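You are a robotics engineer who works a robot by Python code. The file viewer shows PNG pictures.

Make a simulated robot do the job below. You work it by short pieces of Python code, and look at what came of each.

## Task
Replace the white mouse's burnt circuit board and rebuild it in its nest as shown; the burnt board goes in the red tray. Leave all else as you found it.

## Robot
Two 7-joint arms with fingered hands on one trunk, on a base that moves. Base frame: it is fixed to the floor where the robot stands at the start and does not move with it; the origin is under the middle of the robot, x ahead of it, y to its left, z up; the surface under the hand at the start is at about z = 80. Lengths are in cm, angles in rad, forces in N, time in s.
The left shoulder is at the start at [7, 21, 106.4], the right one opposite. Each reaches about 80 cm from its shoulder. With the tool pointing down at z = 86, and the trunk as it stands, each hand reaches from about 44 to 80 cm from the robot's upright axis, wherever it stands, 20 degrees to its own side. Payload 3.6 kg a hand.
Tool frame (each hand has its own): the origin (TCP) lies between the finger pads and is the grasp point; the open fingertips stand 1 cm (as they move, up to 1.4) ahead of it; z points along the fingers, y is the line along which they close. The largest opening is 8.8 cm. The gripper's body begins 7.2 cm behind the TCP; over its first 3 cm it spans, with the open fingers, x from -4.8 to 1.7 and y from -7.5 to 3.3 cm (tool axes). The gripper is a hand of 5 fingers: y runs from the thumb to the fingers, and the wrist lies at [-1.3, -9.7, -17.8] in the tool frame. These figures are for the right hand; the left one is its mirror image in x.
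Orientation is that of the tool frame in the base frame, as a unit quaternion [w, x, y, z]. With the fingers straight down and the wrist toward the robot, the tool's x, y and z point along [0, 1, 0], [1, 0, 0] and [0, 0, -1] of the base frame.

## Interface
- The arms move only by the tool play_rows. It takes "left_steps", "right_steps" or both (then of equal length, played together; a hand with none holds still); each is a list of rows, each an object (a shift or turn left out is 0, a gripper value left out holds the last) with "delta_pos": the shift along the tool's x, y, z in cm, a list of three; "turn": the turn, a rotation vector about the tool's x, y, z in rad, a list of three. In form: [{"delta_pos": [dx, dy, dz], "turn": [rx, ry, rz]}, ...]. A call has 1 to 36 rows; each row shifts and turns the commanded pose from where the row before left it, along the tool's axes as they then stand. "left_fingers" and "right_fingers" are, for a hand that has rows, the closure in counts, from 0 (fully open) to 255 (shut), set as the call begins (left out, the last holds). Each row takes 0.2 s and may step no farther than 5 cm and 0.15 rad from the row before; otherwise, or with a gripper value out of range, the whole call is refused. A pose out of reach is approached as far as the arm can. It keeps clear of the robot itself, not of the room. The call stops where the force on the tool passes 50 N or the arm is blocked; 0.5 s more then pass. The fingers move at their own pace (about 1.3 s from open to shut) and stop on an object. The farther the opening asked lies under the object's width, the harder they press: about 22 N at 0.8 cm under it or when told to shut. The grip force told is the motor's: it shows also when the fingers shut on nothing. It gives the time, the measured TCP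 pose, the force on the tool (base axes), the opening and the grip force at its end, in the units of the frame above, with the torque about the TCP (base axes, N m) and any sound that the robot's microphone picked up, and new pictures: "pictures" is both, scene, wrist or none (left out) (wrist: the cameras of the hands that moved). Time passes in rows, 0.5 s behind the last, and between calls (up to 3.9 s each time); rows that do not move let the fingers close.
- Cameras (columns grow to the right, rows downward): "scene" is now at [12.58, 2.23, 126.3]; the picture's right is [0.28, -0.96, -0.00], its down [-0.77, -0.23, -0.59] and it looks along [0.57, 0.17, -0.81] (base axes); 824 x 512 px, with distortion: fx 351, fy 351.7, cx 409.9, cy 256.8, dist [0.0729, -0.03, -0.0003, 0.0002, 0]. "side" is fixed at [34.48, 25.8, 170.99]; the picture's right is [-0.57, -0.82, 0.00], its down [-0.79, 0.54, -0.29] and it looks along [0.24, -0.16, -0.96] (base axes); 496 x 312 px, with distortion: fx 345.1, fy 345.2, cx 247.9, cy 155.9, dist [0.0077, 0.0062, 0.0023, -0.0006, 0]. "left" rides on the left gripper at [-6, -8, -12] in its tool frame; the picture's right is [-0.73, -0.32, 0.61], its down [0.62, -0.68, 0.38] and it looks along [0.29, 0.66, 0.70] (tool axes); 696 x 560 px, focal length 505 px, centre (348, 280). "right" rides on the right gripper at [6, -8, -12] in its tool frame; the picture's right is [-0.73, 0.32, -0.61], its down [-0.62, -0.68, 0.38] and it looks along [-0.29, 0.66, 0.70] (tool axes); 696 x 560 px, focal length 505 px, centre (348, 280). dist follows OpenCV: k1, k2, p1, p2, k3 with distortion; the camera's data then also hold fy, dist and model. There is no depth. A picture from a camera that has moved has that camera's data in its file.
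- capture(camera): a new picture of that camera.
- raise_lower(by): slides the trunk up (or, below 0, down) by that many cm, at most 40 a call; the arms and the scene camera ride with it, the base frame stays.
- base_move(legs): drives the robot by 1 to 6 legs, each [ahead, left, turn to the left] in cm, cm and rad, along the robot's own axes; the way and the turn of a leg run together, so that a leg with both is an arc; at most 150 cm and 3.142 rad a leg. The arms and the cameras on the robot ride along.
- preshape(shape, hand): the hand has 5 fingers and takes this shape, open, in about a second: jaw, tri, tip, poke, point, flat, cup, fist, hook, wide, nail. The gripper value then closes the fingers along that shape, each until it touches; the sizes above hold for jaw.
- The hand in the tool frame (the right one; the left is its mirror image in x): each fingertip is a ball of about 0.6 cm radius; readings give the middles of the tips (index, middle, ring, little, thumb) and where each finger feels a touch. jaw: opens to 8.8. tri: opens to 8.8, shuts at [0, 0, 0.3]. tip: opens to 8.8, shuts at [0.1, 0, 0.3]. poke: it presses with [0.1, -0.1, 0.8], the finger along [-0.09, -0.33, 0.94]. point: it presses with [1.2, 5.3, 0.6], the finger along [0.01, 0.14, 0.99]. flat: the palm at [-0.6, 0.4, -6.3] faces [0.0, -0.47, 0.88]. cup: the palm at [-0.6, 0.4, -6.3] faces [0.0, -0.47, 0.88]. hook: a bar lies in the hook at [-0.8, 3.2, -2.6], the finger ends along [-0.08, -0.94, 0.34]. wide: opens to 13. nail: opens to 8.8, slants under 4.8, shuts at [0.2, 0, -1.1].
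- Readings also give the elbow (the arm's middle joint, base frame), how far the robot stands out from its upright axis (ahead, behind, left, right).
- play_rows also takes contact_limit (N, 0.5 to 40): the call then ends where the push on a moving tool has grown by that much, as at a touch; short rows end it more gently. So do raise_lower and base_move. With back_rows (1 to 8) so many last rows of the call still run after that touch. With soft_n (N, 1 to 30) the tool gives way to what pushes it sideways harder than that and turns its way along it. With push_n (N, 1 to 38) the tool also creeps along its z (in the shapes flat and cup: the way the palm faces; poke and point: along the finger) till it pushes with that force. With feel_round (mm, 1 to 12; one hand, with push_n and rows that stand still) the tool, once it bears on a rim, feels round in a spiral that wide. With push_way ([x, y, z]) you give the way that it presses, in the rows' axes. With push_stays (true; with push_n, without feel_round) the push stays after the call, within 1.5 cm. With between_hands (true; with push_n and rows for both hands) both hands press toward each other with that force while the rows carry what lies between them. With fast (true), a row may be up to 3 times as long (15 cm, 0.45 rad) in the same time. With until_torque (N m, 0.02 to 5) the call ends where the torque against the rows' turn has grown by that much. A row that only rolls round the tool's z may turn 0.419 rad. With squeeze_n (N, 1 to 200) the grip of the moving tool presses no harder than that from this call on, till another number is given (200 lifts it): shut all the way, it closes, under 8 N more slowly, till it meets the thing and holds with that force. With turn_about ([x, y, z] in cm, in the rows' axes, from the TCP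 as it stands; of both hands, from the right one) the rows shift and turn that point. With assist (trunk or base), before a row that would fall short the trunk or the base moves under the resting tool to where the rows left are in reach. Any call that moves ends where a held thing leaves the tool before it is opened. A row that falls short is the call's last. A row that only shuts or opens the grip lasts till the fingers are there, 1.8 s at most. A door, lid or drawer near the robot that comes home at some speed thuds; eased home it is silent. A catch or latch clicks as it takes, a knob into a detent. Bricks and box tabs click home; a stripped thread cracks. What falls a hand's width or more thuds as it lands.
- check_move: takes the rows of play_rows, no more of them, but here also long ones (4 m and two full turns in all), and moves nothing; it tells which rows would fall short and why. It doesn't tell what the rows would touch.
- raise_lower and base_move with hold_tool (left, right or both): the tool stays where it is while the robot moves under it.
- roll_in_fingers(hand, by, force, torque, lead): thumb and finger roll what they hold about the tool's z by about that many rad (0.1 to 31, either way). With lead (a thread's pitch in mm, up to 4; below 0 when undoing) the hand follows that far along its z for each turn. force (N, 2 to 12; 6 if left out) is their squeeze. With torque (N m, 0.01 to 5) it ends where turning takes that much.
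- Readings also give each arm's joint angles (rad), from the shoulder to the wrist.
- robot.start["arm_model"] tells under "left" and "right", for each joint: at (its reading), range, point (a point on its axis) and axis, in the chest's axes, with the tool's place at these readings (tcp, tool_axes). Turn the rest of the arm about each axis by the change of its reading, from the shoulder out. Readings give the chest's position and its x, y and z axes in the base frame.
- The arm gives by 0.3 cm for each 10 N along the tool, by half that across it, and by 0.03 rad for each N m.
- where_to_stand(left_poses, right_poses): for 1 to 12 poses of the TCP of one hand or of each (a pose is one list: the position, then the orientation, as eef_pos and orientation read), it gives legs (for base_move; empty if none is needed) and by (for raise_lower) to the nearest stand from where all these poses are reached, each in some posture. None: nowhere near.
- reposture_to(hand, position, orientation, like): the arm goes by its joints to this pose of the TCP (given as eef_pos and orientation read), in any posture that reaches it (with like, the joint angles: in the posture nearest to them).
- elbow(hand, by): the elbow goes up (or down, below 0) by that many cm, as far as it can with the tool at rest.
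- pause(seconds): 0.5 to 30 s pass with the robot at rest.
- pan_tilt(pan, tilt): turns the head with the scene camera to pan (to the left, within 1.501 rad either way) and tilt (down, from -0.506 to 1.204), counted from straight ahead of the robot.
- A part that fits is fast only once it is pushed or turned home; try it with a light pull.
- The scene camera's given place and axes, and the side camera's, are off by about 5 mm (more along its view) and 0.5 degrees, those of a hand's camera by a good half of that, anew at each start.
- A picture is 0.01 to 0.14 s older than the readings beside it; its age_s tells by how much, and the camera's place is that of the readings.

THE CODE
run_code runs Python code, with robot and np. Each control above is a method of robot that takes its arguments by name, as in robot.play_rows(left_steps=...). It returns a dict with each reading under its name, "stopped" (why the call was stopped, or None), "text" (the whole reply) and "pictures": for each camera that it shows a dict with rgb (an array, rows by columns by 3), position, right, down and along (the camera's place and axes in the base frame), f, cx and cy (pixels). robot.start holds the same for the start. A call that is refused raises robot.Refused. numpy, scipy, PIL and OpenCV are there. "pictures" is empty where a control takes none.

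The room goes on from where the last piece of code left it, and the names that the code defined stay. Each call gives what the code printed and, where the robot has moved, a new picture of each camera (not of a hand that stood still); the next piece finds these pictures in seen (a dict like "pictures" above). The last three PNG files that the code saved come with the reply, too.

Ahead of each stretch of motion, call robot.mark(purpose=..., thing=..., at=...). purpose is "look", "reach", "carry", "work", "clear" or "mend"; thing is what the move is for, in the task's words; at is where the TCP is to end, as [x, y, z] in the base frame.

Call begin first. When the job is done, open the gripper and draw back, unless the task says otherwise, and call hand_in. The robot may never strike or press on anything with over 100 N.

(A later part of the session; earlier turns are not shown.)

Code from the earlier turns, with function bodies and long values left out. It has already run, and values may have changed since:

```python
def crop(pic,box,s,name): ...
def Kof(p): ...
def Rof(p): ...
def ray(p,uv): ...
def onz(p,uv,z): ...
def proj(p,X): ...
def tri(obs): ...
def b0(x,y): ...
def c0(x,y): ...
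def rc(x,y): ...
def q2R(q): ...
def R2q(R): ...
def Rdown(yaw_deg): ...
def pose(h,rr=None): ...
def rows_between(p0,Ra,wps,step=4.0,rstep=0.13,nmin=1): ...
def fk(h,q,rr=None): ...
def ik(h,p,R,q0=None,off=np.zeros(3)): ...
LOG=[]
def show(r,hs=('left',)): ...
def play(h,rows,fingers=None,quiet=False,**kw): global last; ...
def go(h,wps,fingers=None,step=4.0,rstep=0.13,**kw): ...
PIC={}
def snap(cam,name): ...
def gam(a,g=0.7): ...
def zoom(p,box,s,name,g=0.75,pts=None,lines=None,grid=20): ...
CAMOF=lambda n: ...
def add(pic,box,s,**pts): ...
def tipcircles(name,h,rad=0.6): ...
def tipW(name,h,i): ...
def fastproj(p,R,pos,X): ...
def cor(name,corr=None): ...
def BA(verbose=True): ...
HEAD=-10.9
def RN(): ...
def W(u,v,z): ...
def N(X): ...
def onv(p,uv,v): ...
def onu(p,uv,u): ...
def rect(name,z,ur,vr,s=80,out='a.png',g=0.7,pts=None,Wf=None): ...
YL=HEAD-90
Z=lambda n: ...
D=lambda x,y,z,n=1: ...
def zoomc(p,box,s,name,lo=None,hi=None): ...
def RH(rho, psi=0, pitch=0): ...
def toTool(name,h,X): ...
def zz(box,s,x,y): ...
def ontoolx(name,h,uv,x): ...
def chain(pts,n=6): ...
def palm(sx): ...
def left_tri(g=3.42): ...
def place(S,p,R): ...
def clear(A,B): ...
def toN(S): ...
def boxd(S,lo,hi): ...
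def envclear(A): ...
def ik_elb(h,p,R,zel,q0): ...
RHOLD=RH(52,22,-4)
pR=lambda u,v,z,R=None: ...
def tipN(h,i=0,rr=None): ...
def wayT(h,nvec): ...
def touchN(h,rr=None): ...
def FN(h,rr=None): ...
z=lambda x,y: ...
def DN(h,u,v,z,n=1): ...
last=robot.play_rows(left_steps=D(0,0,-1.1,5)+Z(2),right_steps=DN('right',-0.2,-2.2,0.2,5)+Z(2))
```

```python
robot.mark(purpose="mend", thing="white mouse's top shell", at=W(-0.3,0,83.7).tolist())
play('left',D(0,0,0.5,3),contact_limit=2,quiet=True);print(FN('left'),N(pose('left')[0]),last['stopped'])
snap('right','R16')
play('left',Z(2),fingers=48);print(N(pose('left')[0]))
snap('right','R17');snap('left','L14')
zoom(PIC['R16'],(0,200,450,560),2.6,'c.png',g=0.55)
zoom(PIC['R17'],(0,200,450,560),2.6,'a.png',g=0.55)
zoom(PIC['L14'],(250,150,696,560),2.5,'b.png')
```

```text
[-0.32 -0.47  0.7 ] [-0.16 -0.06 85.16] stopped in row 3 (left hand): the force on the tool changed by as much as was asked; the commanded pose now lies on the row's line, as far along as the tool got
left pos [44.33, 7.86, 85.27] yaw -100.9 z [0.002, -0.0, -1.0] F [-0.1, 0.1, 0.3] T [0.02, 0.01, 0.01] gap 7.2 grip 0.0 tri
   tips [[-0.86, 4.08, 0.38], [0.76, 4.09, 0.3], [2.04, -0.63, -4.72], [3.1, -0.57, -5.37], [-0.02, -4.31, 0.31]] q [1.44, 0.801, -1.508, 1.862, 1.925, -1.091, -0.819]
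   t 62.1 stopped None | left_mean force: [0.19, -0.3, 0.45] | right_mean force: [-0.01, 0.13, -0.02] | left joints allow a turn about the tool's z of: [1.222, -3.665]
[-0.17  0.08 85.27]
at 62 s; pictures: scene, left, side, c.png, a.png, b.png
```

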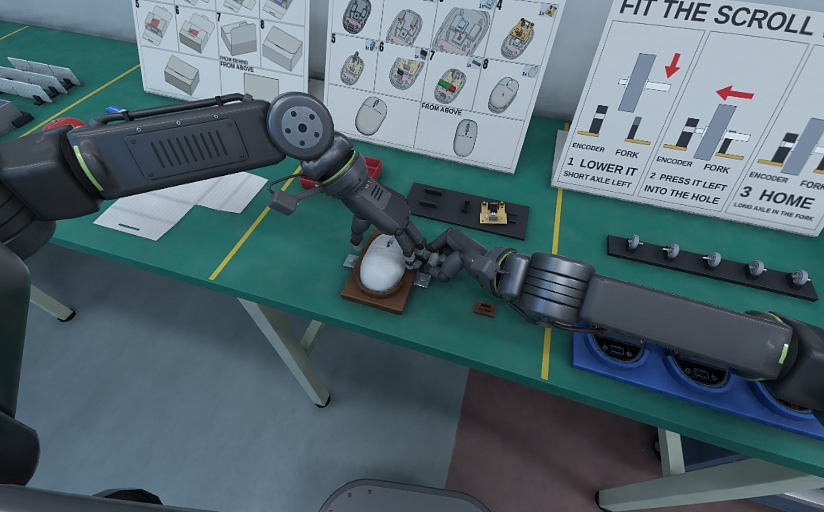

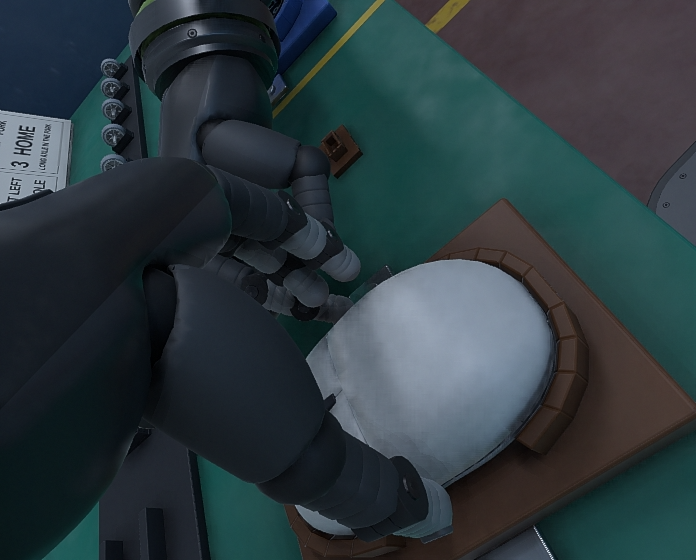

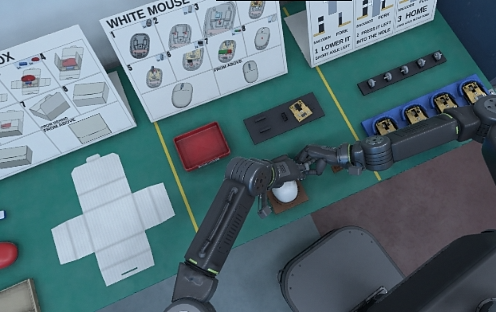

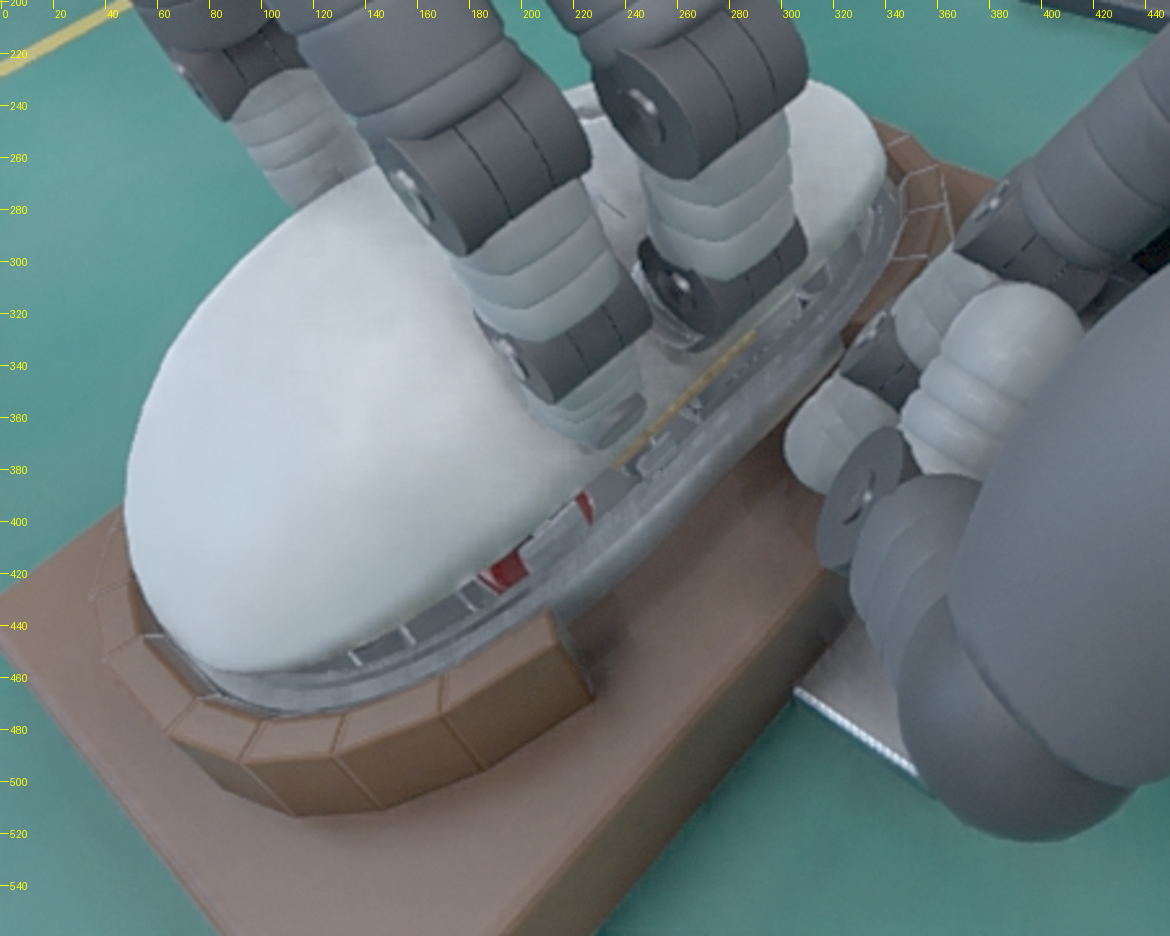

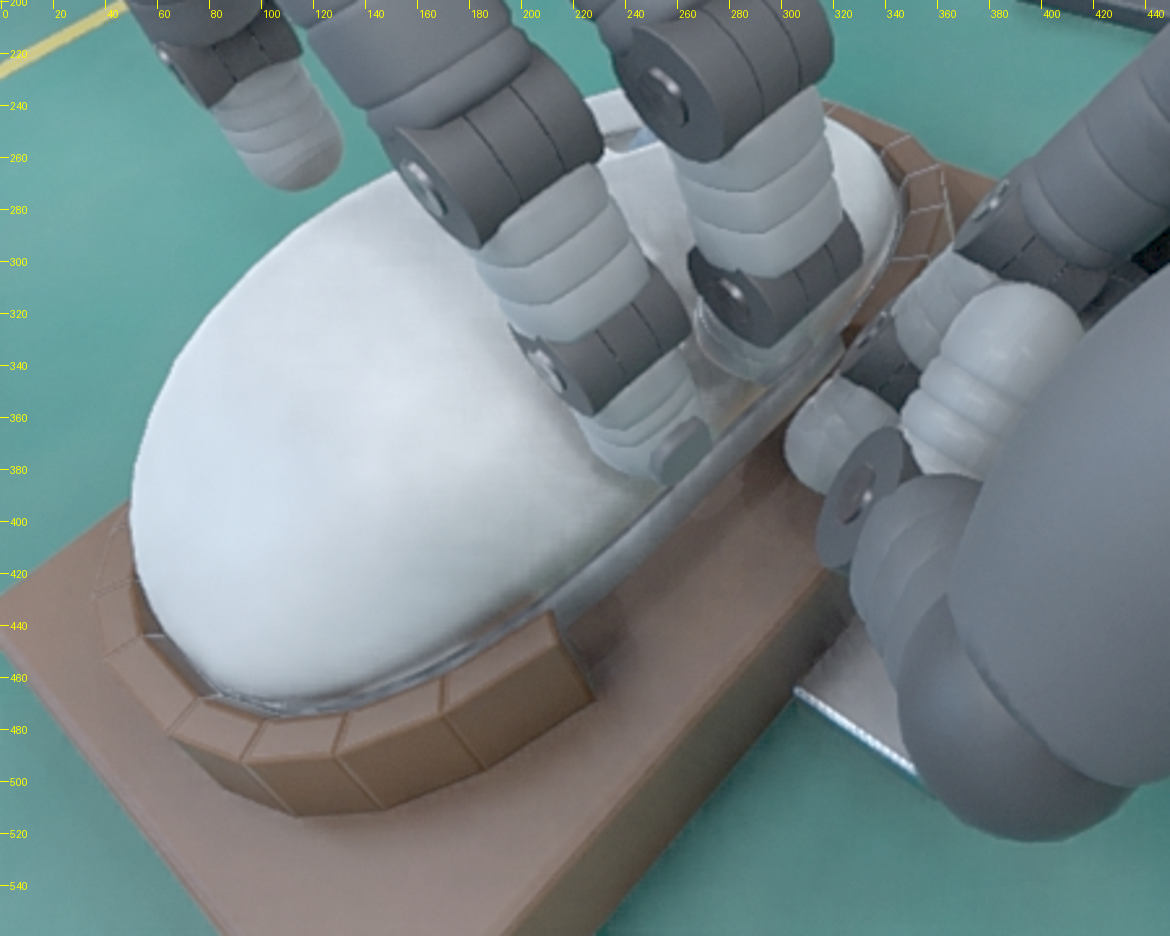

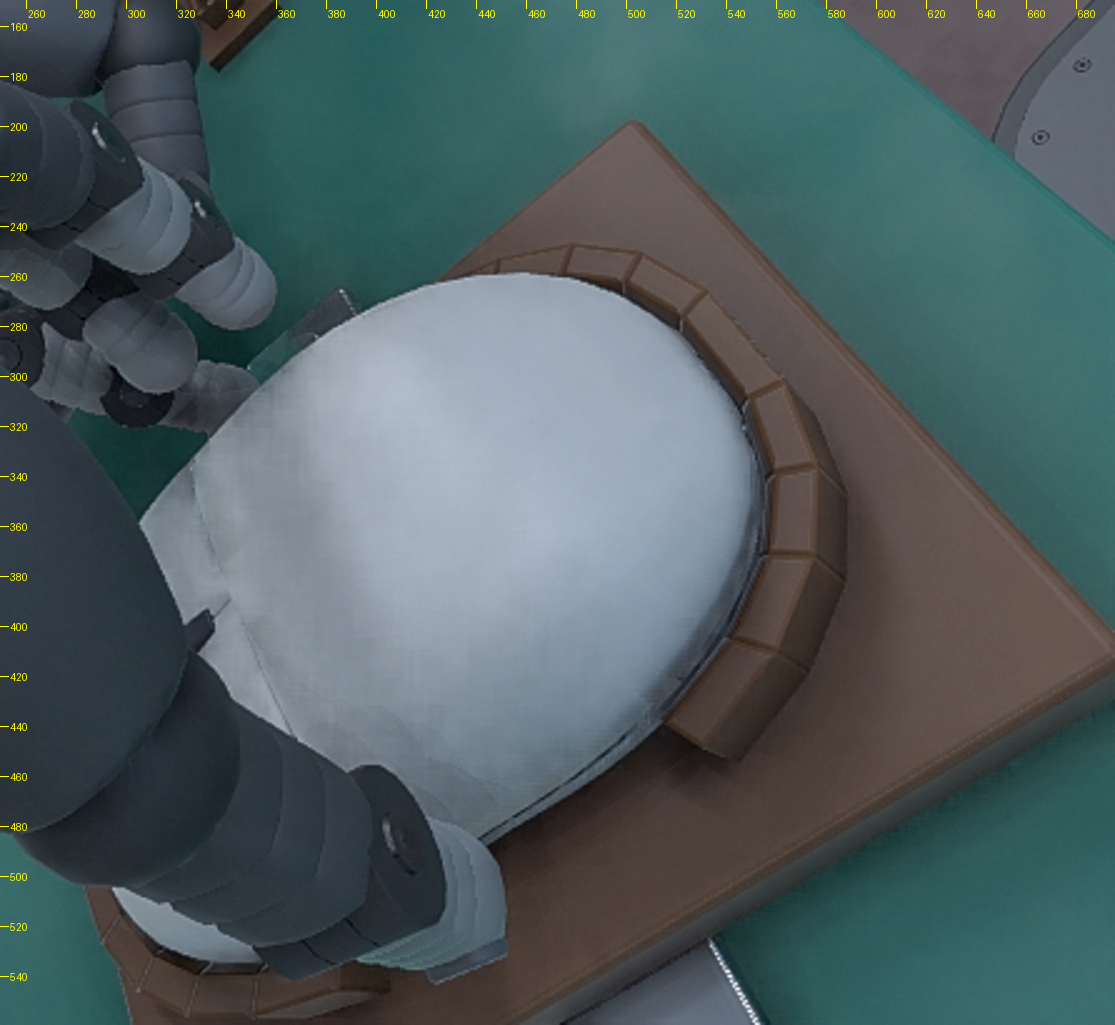

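```python
def both(lw,rw,lf=None,rf=None,step=4.0,rstep=0.13,**kw):
    global last
    L=rows_between(*pose('left'),lw,step,rstep);Rr=rows_between(*pose('right'),rw,step,rstep)
    n=max(len(L),len(Rr));L=L+Z(n-len(L));Rr=Rr+Z(n-len(Rr));a={}
    if lf is not None:a['left_fingers']=lf
    if rf is not None:a['right_fingers']=rf
    last=robot.play_rows(left_steps=L,right_steps=Rr,**a,**kw);LOG.append(last);show(last,('left','right'));return last
robot.mark(purpose="reach", thing="white mouse's top shell", at=W(-0.3,0,83.7).tolist())
both([(W(-0.3,0,85.0),Rdown(YL),2),(W(-0.3,0,83.7),Rdown(YL),3)],[(pR(1.0,-7.0,84.0),RHOLD,3)])
play('left',Z(1),fingers=255,squeeze_n=7)
print(N(pose('left')[0]),touchN('left'))
SHELL_GRIP=pose('left');snap('left','L15');snap('right','R18')
robot.mark(purpose="carry", thing="white mouse's top shell", at=W(-0.3,0,86.5).tolist())
play('left',D(0,0,-0.8,3)+D(0,0,-1.8,3)+Z(2),contact_limit=5)
print(FN('left'),N(pose('left')[0]),touchN('left'))
snap('right','R19');snap('left','L16')
zoom(PIC['R19'],(0,130,450,560),2.6,'a.png',g=0.55)
```

```text
left pos [44.04, 7.66, 83.61] yaw -100.9 z [0.002, -0.0, -1.0] F [-0.5, 0.3, -0.7] T [0.01, 0.01, 0.04] gap 7.2 grip 0.1 tri
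   tips [[-0.86, 4.08, 0.38], [0.76, 4.09, 0.3], [2.04, -0.63, -4.72], [2.94, -0.72, -5.27], [-0.02, -4.31, 0.31]] q [1.41, 0.801, -1.518, 1.866, 1.899, -1.066, -0.826]
right pos [44.25, 0.35, 83.81] yaw 7.8 z [-0.079, 0.785, -0.614] F [-0.3, 0.0, 0.4] T [-0.02, 0.07, -0.05] gap 0.0 grip 0.0 poke
   tips [[0.16, 0.07, 0.21], [-0.78, -0.24, -3.88], [-2.05, -0.6, -4.67], [-3.19, -0.71, -5.2], [0.51, -0.26, -3.44]] q [1.012, 0.885, -1.415, 2.204, -2.648, 0.579, -1.325]
   t 63.6 stopped None | left joints allow a turn about the tool's z of: [1.396, -3.665] | right joints allow a turn about the tool's z of: [6.283, -2.443]
left pos [44.04, 7.64, 83.62] yaw -100.9 z [0.002, -0.0, -1.0] F [0.5, 0.7, -0.1] T [-0.03, -0.01, 0.02] gap 6.14 grip 7.3 tri
   tips [[-0.73, 3.36, 0.18], [0.72, 3.28, 0.33], [2.09, -0.62, -4.75], [2.99, -0.65, -5.29], [0.01, -3.9, 0.26]] q [1.41, 0.801, -1.518, 1.866, 1.899, -1.066, -0.826]
   t 64.8 stopped None | left_mean force: [-0.06, -0.05, -0.19] | left_touch: [[-0.76, 2.87, 0.41], [0.76, 2.92, 0.41], -, -, [-0.02, -3.38, 0.33]] | right_mean force: [-0.22, 0.06, 0.0] | left joints allow a turn about the tool's z of: [1.396, -3.665]
[-0.41 -0.19 83.62] [(0, [-1.17, -3.06, 83.21], [-0.03, 0.49, -0.23]), (1, [0.35, -3.11, 83.21], [0.04, 0.36, -0.08]), (4, [-0.43, 3.19, 83.29], [-0.03, -0.52, -0.07])]
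left pos [44.02, 7.76, 86.24] yaw -100.9 z [0.002, -0.0, -1.0] F [-0.1, 0.3, 0.3] T [0.0, 0.01, -0.05] gap 5.94 grip 6.9 tri
   tips [[-0.73, 3.36, 0.18], [0.72, 3.28, 0.33], [2.09, -0.44, -5.51], [3.08, -0.51, -5.9], [0.07, -3.77, 0.25]] q [1.449, 0.806, -1.485, 1.878, 1.929, -1.11, -0.798]
   t 66.6 stopped None | left_mean force: [0.0, -0.14, 0.03] | left_touch: [[-0.75, 2.97, 0.47], [0.66, 3.0, 0.35], -, -, [-0.02, -3.42, 0.28]] | right_mean force: [0.32, -0.39, 0.14] | left joints allow a turn about the tool's z of: [1.222, -3.84]
[ 0.03 -0.14  0.03] [-0.45 -0.08 86.24] [(0, [-1.2, -3.05, 85.77], [-0.02, 0.39, -0.29]), (1, [0.21, -3.08, 85.89], [-0.06, 0.28, -0.02]), (4, [-0.47, 3.34, 85.96], [-0.09, -0.35, -0.03])]
at 67 s; pictures: scene, right, left, side, a.png
```

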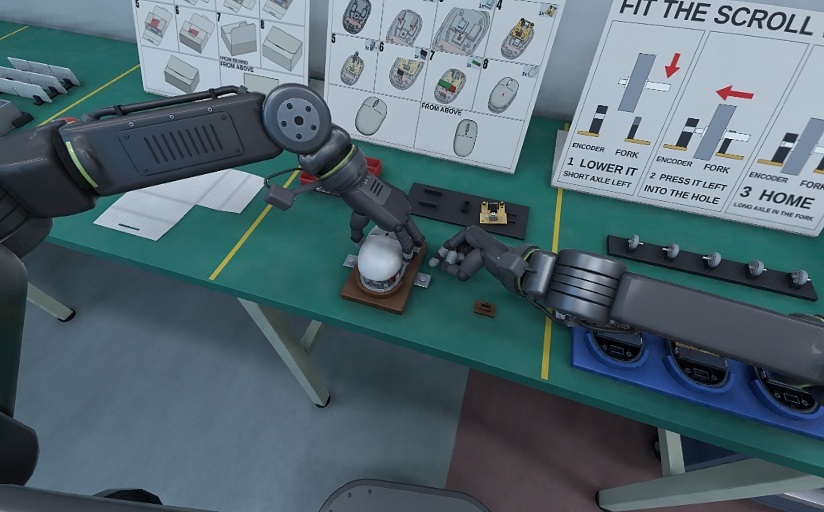

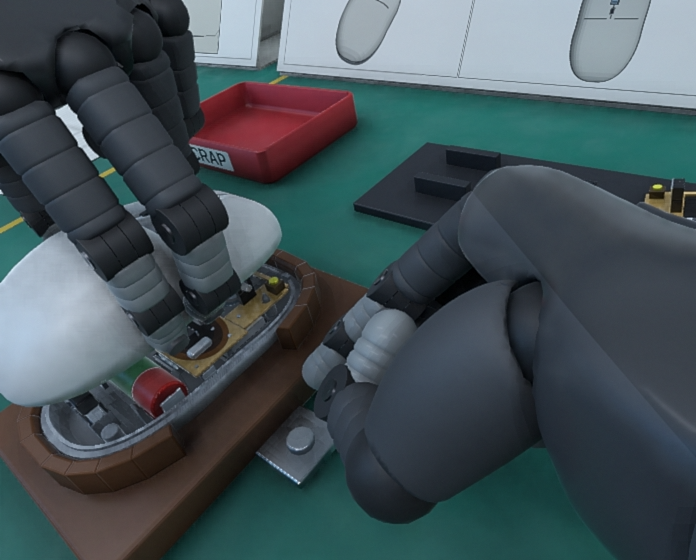

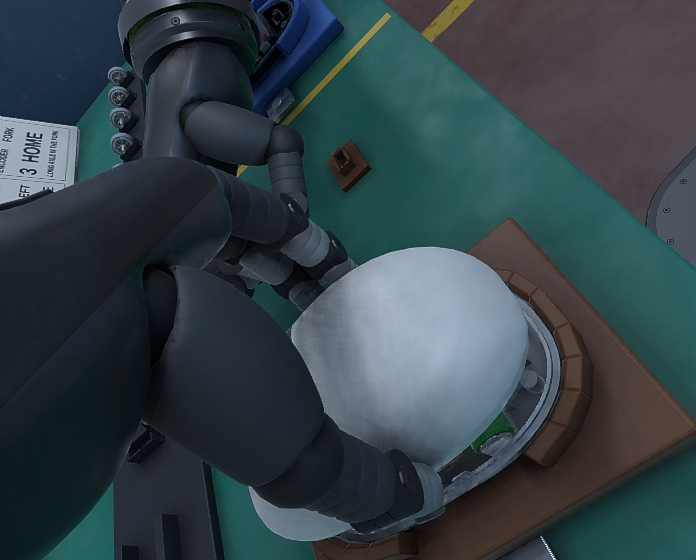

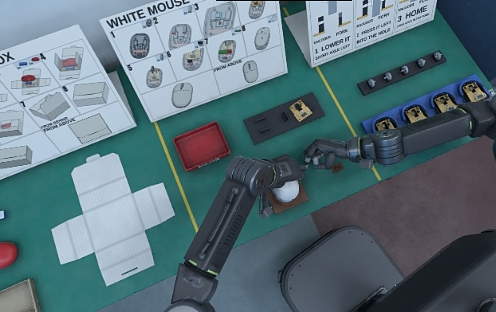

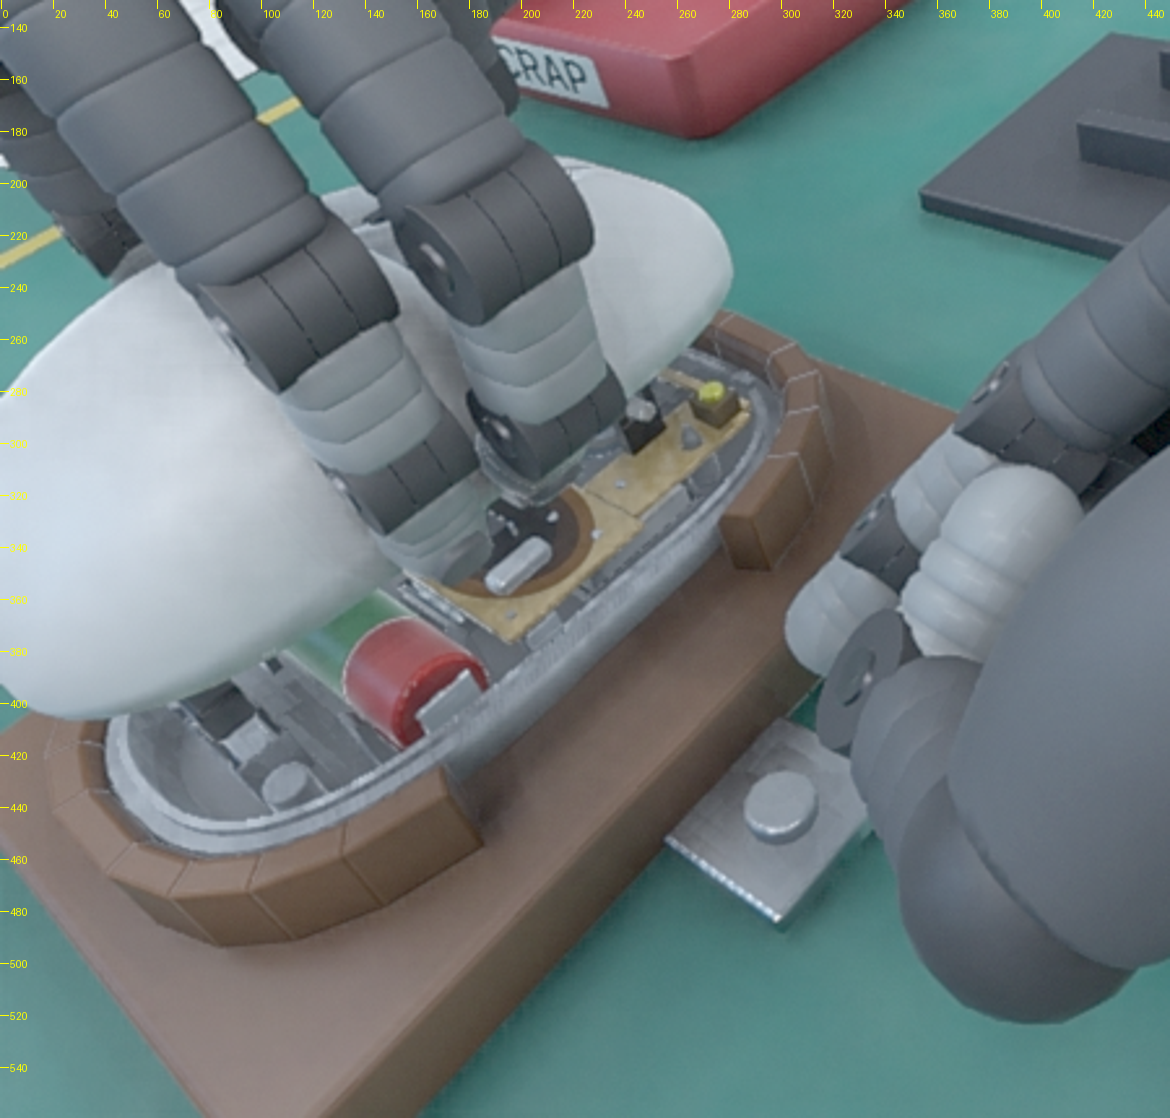

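```python
print('yellow line',N(onz(cor('S3'),(212,278),80.25)),N(onz(cor('S3'),(290,180),80.25)))
robot.mark(purpose="carry", thing="white mouse's top shell", at=W(-0.4,13,81.1).tolist())
go('left',[(W(-0.4,2.0,87.3),Rdown(YL)),(W(-0.4,10.5,86.8),Rdown(YL),3),(W(-0.4,13,84.5),Rdown(YL),2),(W(-0.4,13,82.0),Rdown(YL),2)],step=3,quiet=True)
print(N(pose('left')[0]))
play('left',D(0,0,1.4,7),contact_limit=2.5)
print(FN('left'),N(pose('left')[0]),touchN('left'))
SHELL_DOWN=pose('left')
snap('right','R20');snap('left','L17');snap('scene','S11')
zoom(PIC['R20'],(0,200,350,510),3.5,'a.png',g=0.6)
zoom(PIC['S11'],(270,200,440,330),6.5,'b.png')
```

```text
yellow line [-9.3  24.97 80.25] [14.47 24.95 80.25]
[-0.2  13.21 81.89]
left pos [46.65, 20.61, 81.06] yaw -100.9 z [0.0, 0.002, -1.0] F [-0.8, 0.2, 1.2] T [0.0, -0.02, 0.02] gap 6.14 grip 6.4 tri
   tips [[-0.73, 3.36, 0.18], [0.72, 3.28, 0.33], [2.2, -0.41, -5.53], [3.08, -0.51, -5.9], [0.04, -3.93, 0.2]] q [1.323, 1.021, -1.473, 1.695, 2.033, -1.208, -1.232]
   t 70.6 stopped stopped in row 7 (left hand): the force on the tool changed by as much as was asked; the commanded pose now lies on the row's line, as far along as the tool got | left_touch: [[-0.66, 2.93, 0.42], [0.69, 2.89, 0.28], -, -, [-0.02, -3.35, 0.31]] | left joints allow a turn about the tool's z of: [1.047, -3.665] | stopped in row 7 (left hand): the force on the tool changed by as much as was asked; the commanded pose now lies on the row's line, as far along as the tool got
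[-0.82  0.05  1.2 ] [-0.3  13.04 81.06] [(0, [-0.96, 10.11, 80.63], [0.07, 0.43, -0.24]), (1, [0.39, 10.15, 80.77], [-0.03, 0.39, 0.05]), (4, [-0.32, 16.39, 80.76], [-0.06, -0.58, -0.11])]
at 71 s; pictures: scene, left, side, a.png, b.png
```

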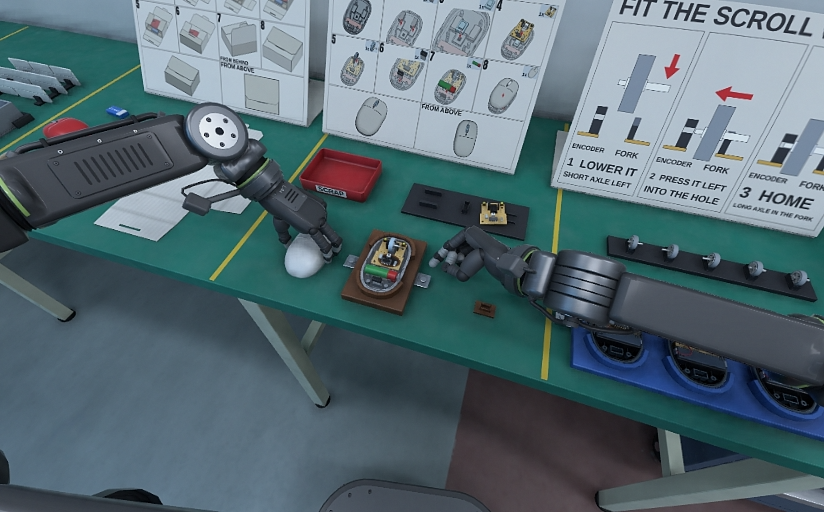

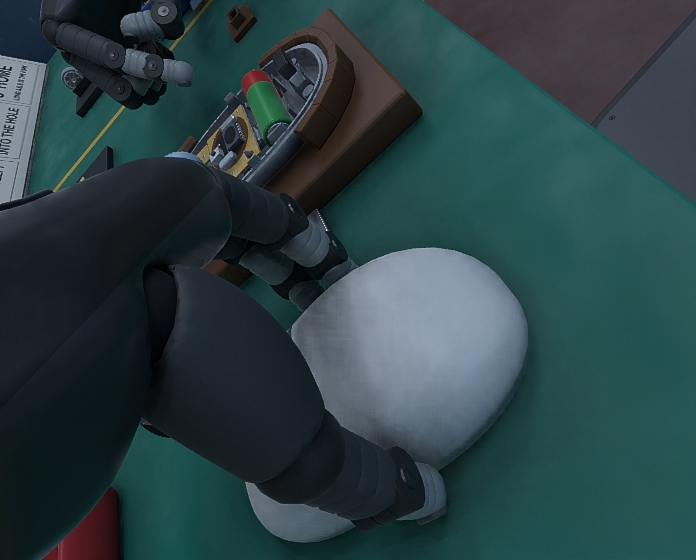

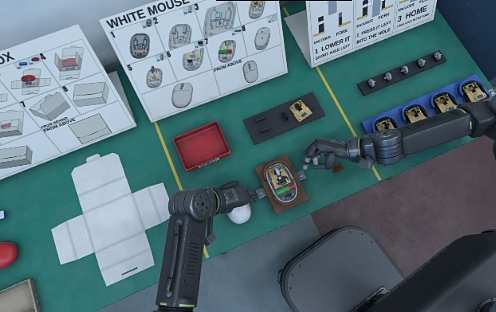

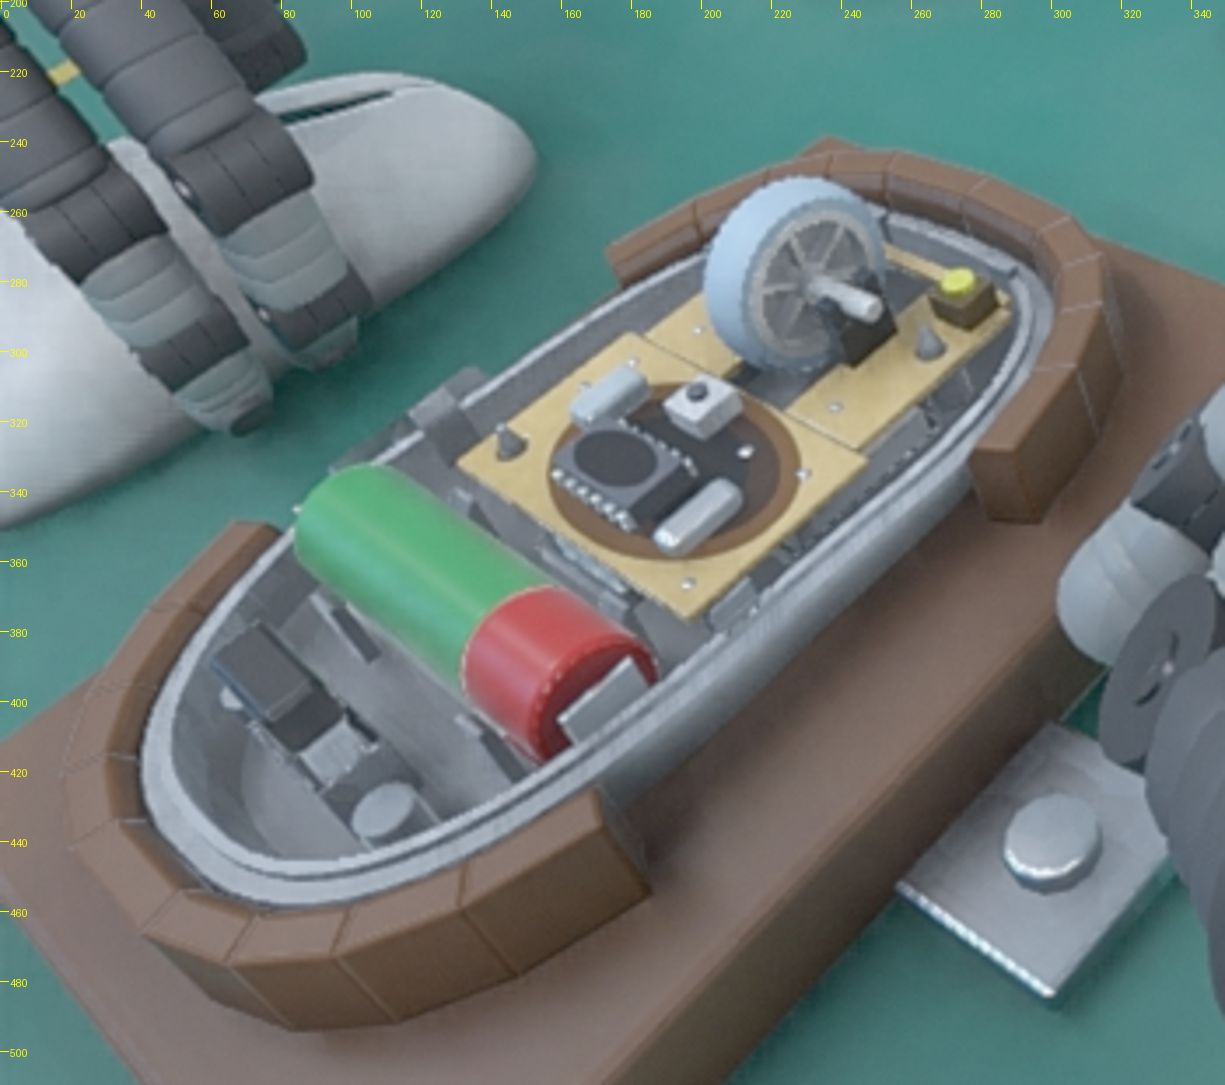

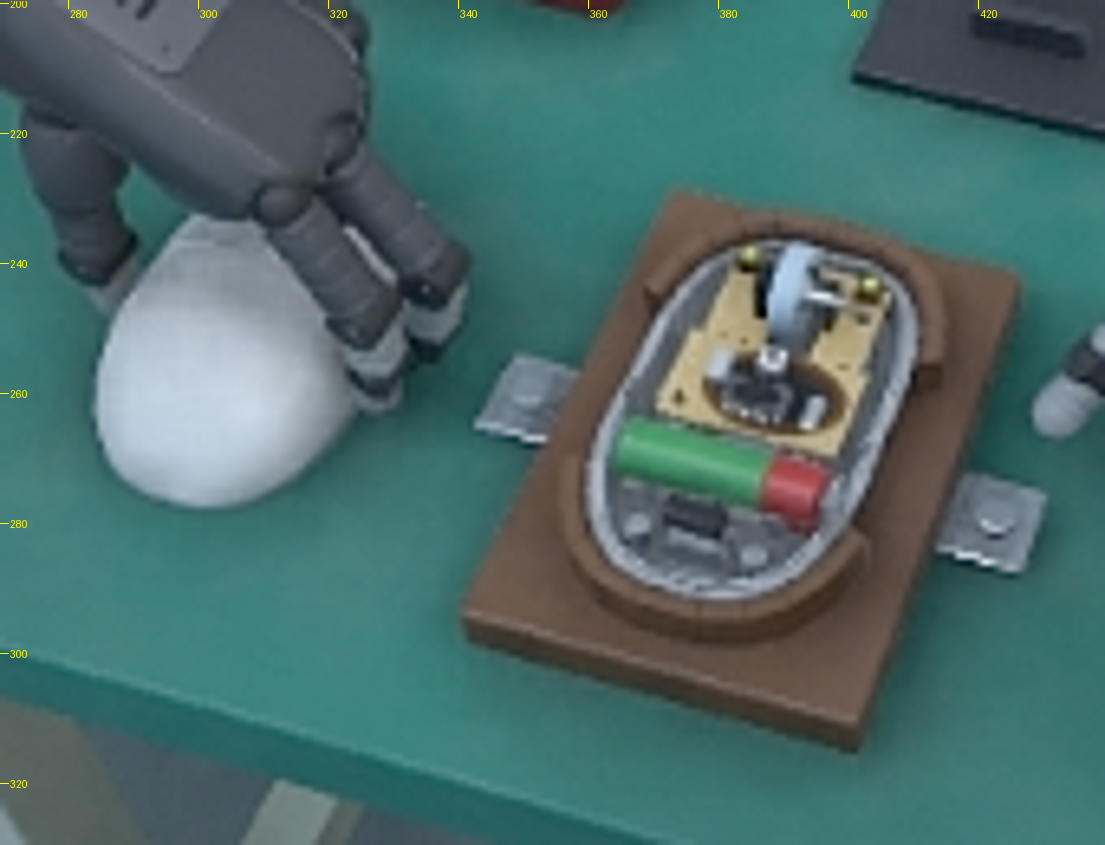

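```python
robot.mark(purpose="clear", thing="white mouse's top shell", at=W(-0.3,13,85).tolist())
play('left',Z(2),fingers=35,quiet=True)
snap('left','L18')
robot.mark(purpose="reach", thing="scroll wheel", at=W(1.8,6.0,88.5).tolist())
go('left',[(W(-0.3,13.1,84.5),Rdown(YL),2),(W(0.4,11,87.5),Rdown(YL+14),2),(W(1.8,6.0,88.5),Rdown(HEAD-45))],step=3)
last=robot.preshape(shape='tip',hand='left');show(last)
snap('left','L19');snap('scene','S12')
zoom(PIC['L19'],(330,100,696,450),3.3,'a.png',g=0.6)
```

```text
left pos [47.28, 13.08, 88.8] yaw -56.2 z [-0.004, -0.001, -1.0] F [0.4, 0.1, -0.5] T [0.01, 0.06, 0.0] gap 7.63 grip 0.1 tri
   tips [[-0.73, 4.38, 0.35], [0.64, 4.43, 0.34], [2.06, -0.62, -4.62], [2.98, -0.69, -5.22], [0.04, -4.55, 0.28]] q [1.545, 1.018, -1.531, 2.063, 1.517, -0.949, 0.084]
   t 74.3 stopped None | left joints allow a turn about the tool's z of: [1.571, -2.793]
left pos [47.28, 13.11, 88.78] yaw -56.3 z [-0.004, 0.001, -1.0] F [-0.8, 0.4, 0.2] T [-0.01, 0.04, 0.0] gap 8.14 grip 0.2 tip
   tips [[-0.09, 4.82, 0.23], [0.78, -0.27, -3.48], [2.06, -0.62, -4.62], [2.98, -0.69, -5.22], [0.02, -5.04, 0.07]] q [1.543, 1.018, -1.529, 2.063, 1.518, -0.949, 0.08]
   t 75.2 stopped None |
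at 77 s; pictures: scene, left, side, a.png
```

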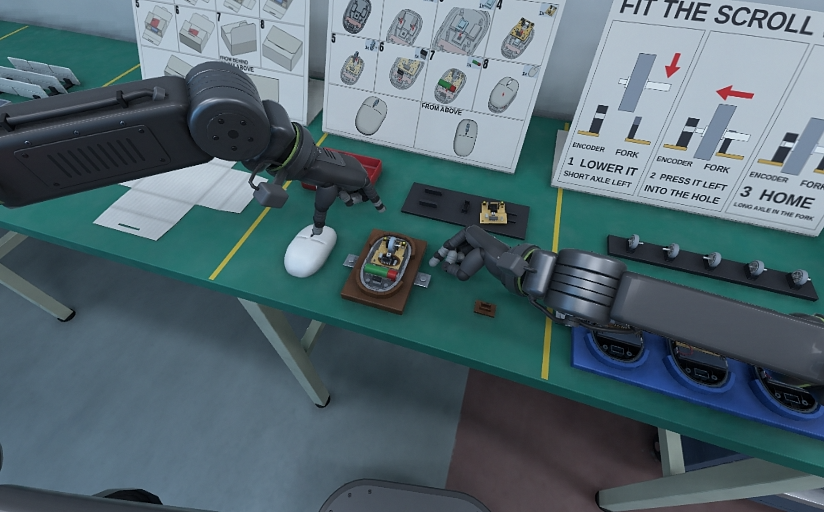

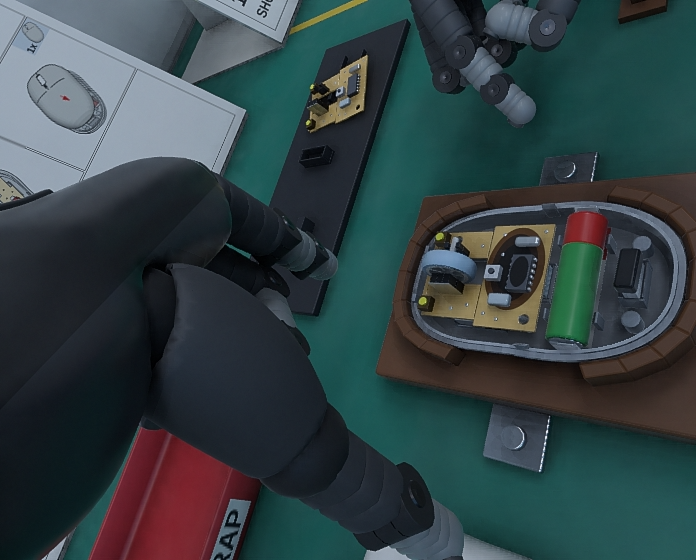

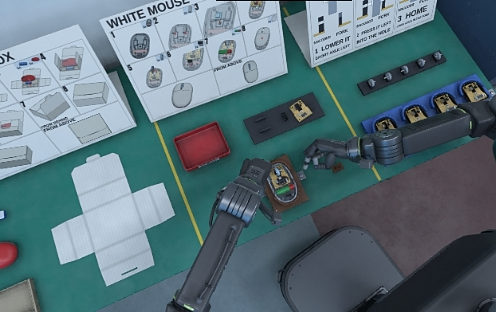

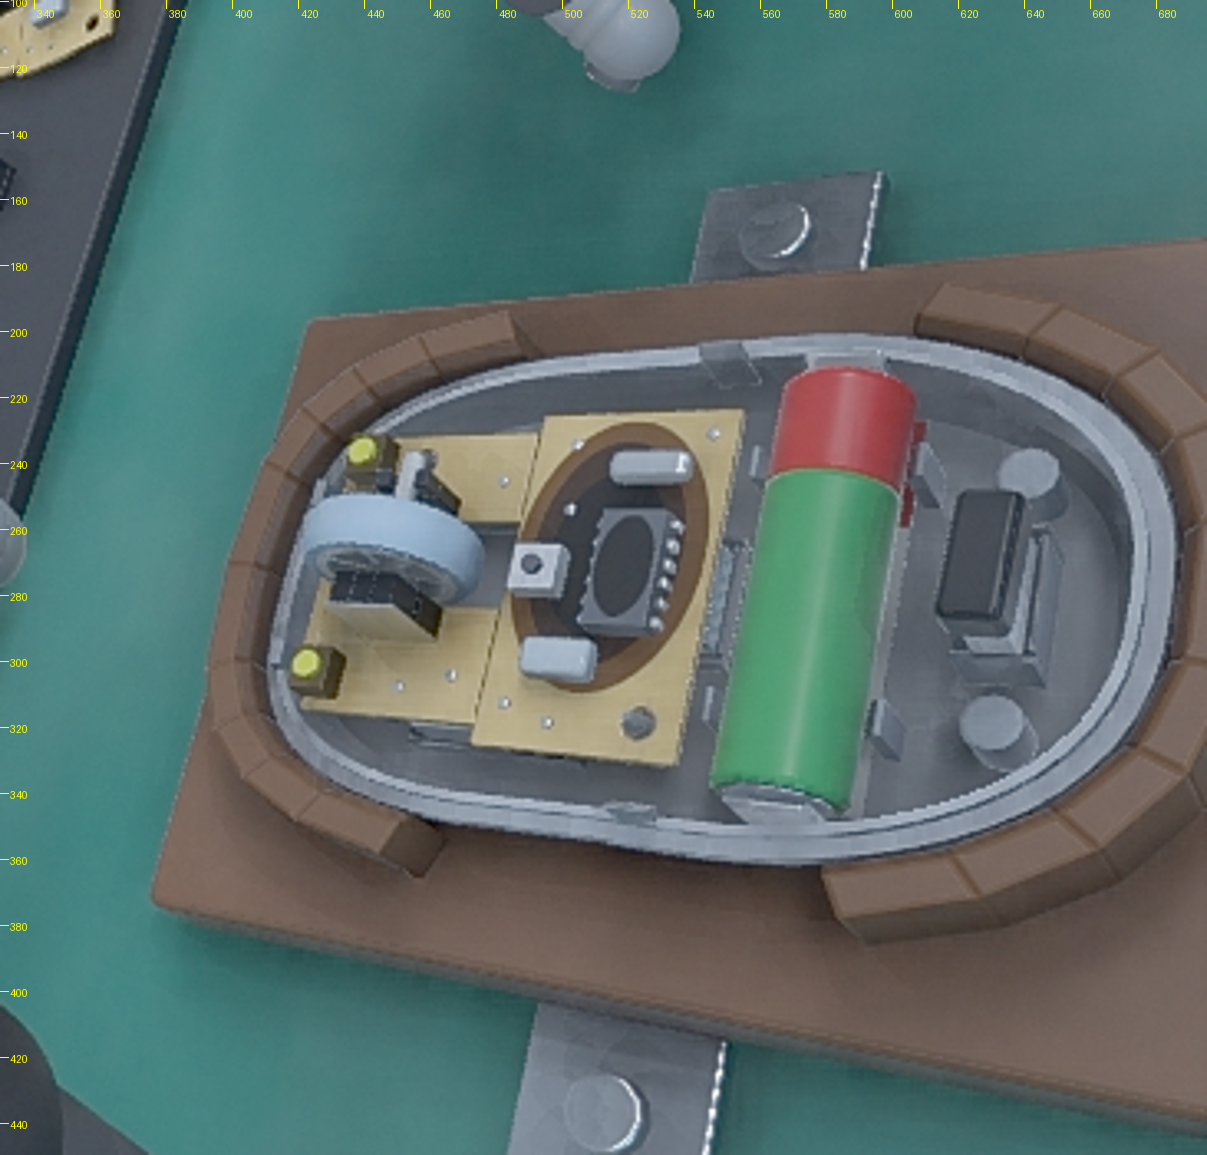

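```python
snap('right','R21')
zoom(PIC['L19'],(405,215,505,325),10,'a.png',g=0.5,grid=10)
zoom(PIC['R21'],(185,240,305,340),10,'b.png',g=0.5,grid=10)
zoom(PIC['L19'],(290,45,380,175),8.5,'c.png',g=0.5,grid=10)
```

```text
at 79 s; pictures: a.png, b.png, c.png
```

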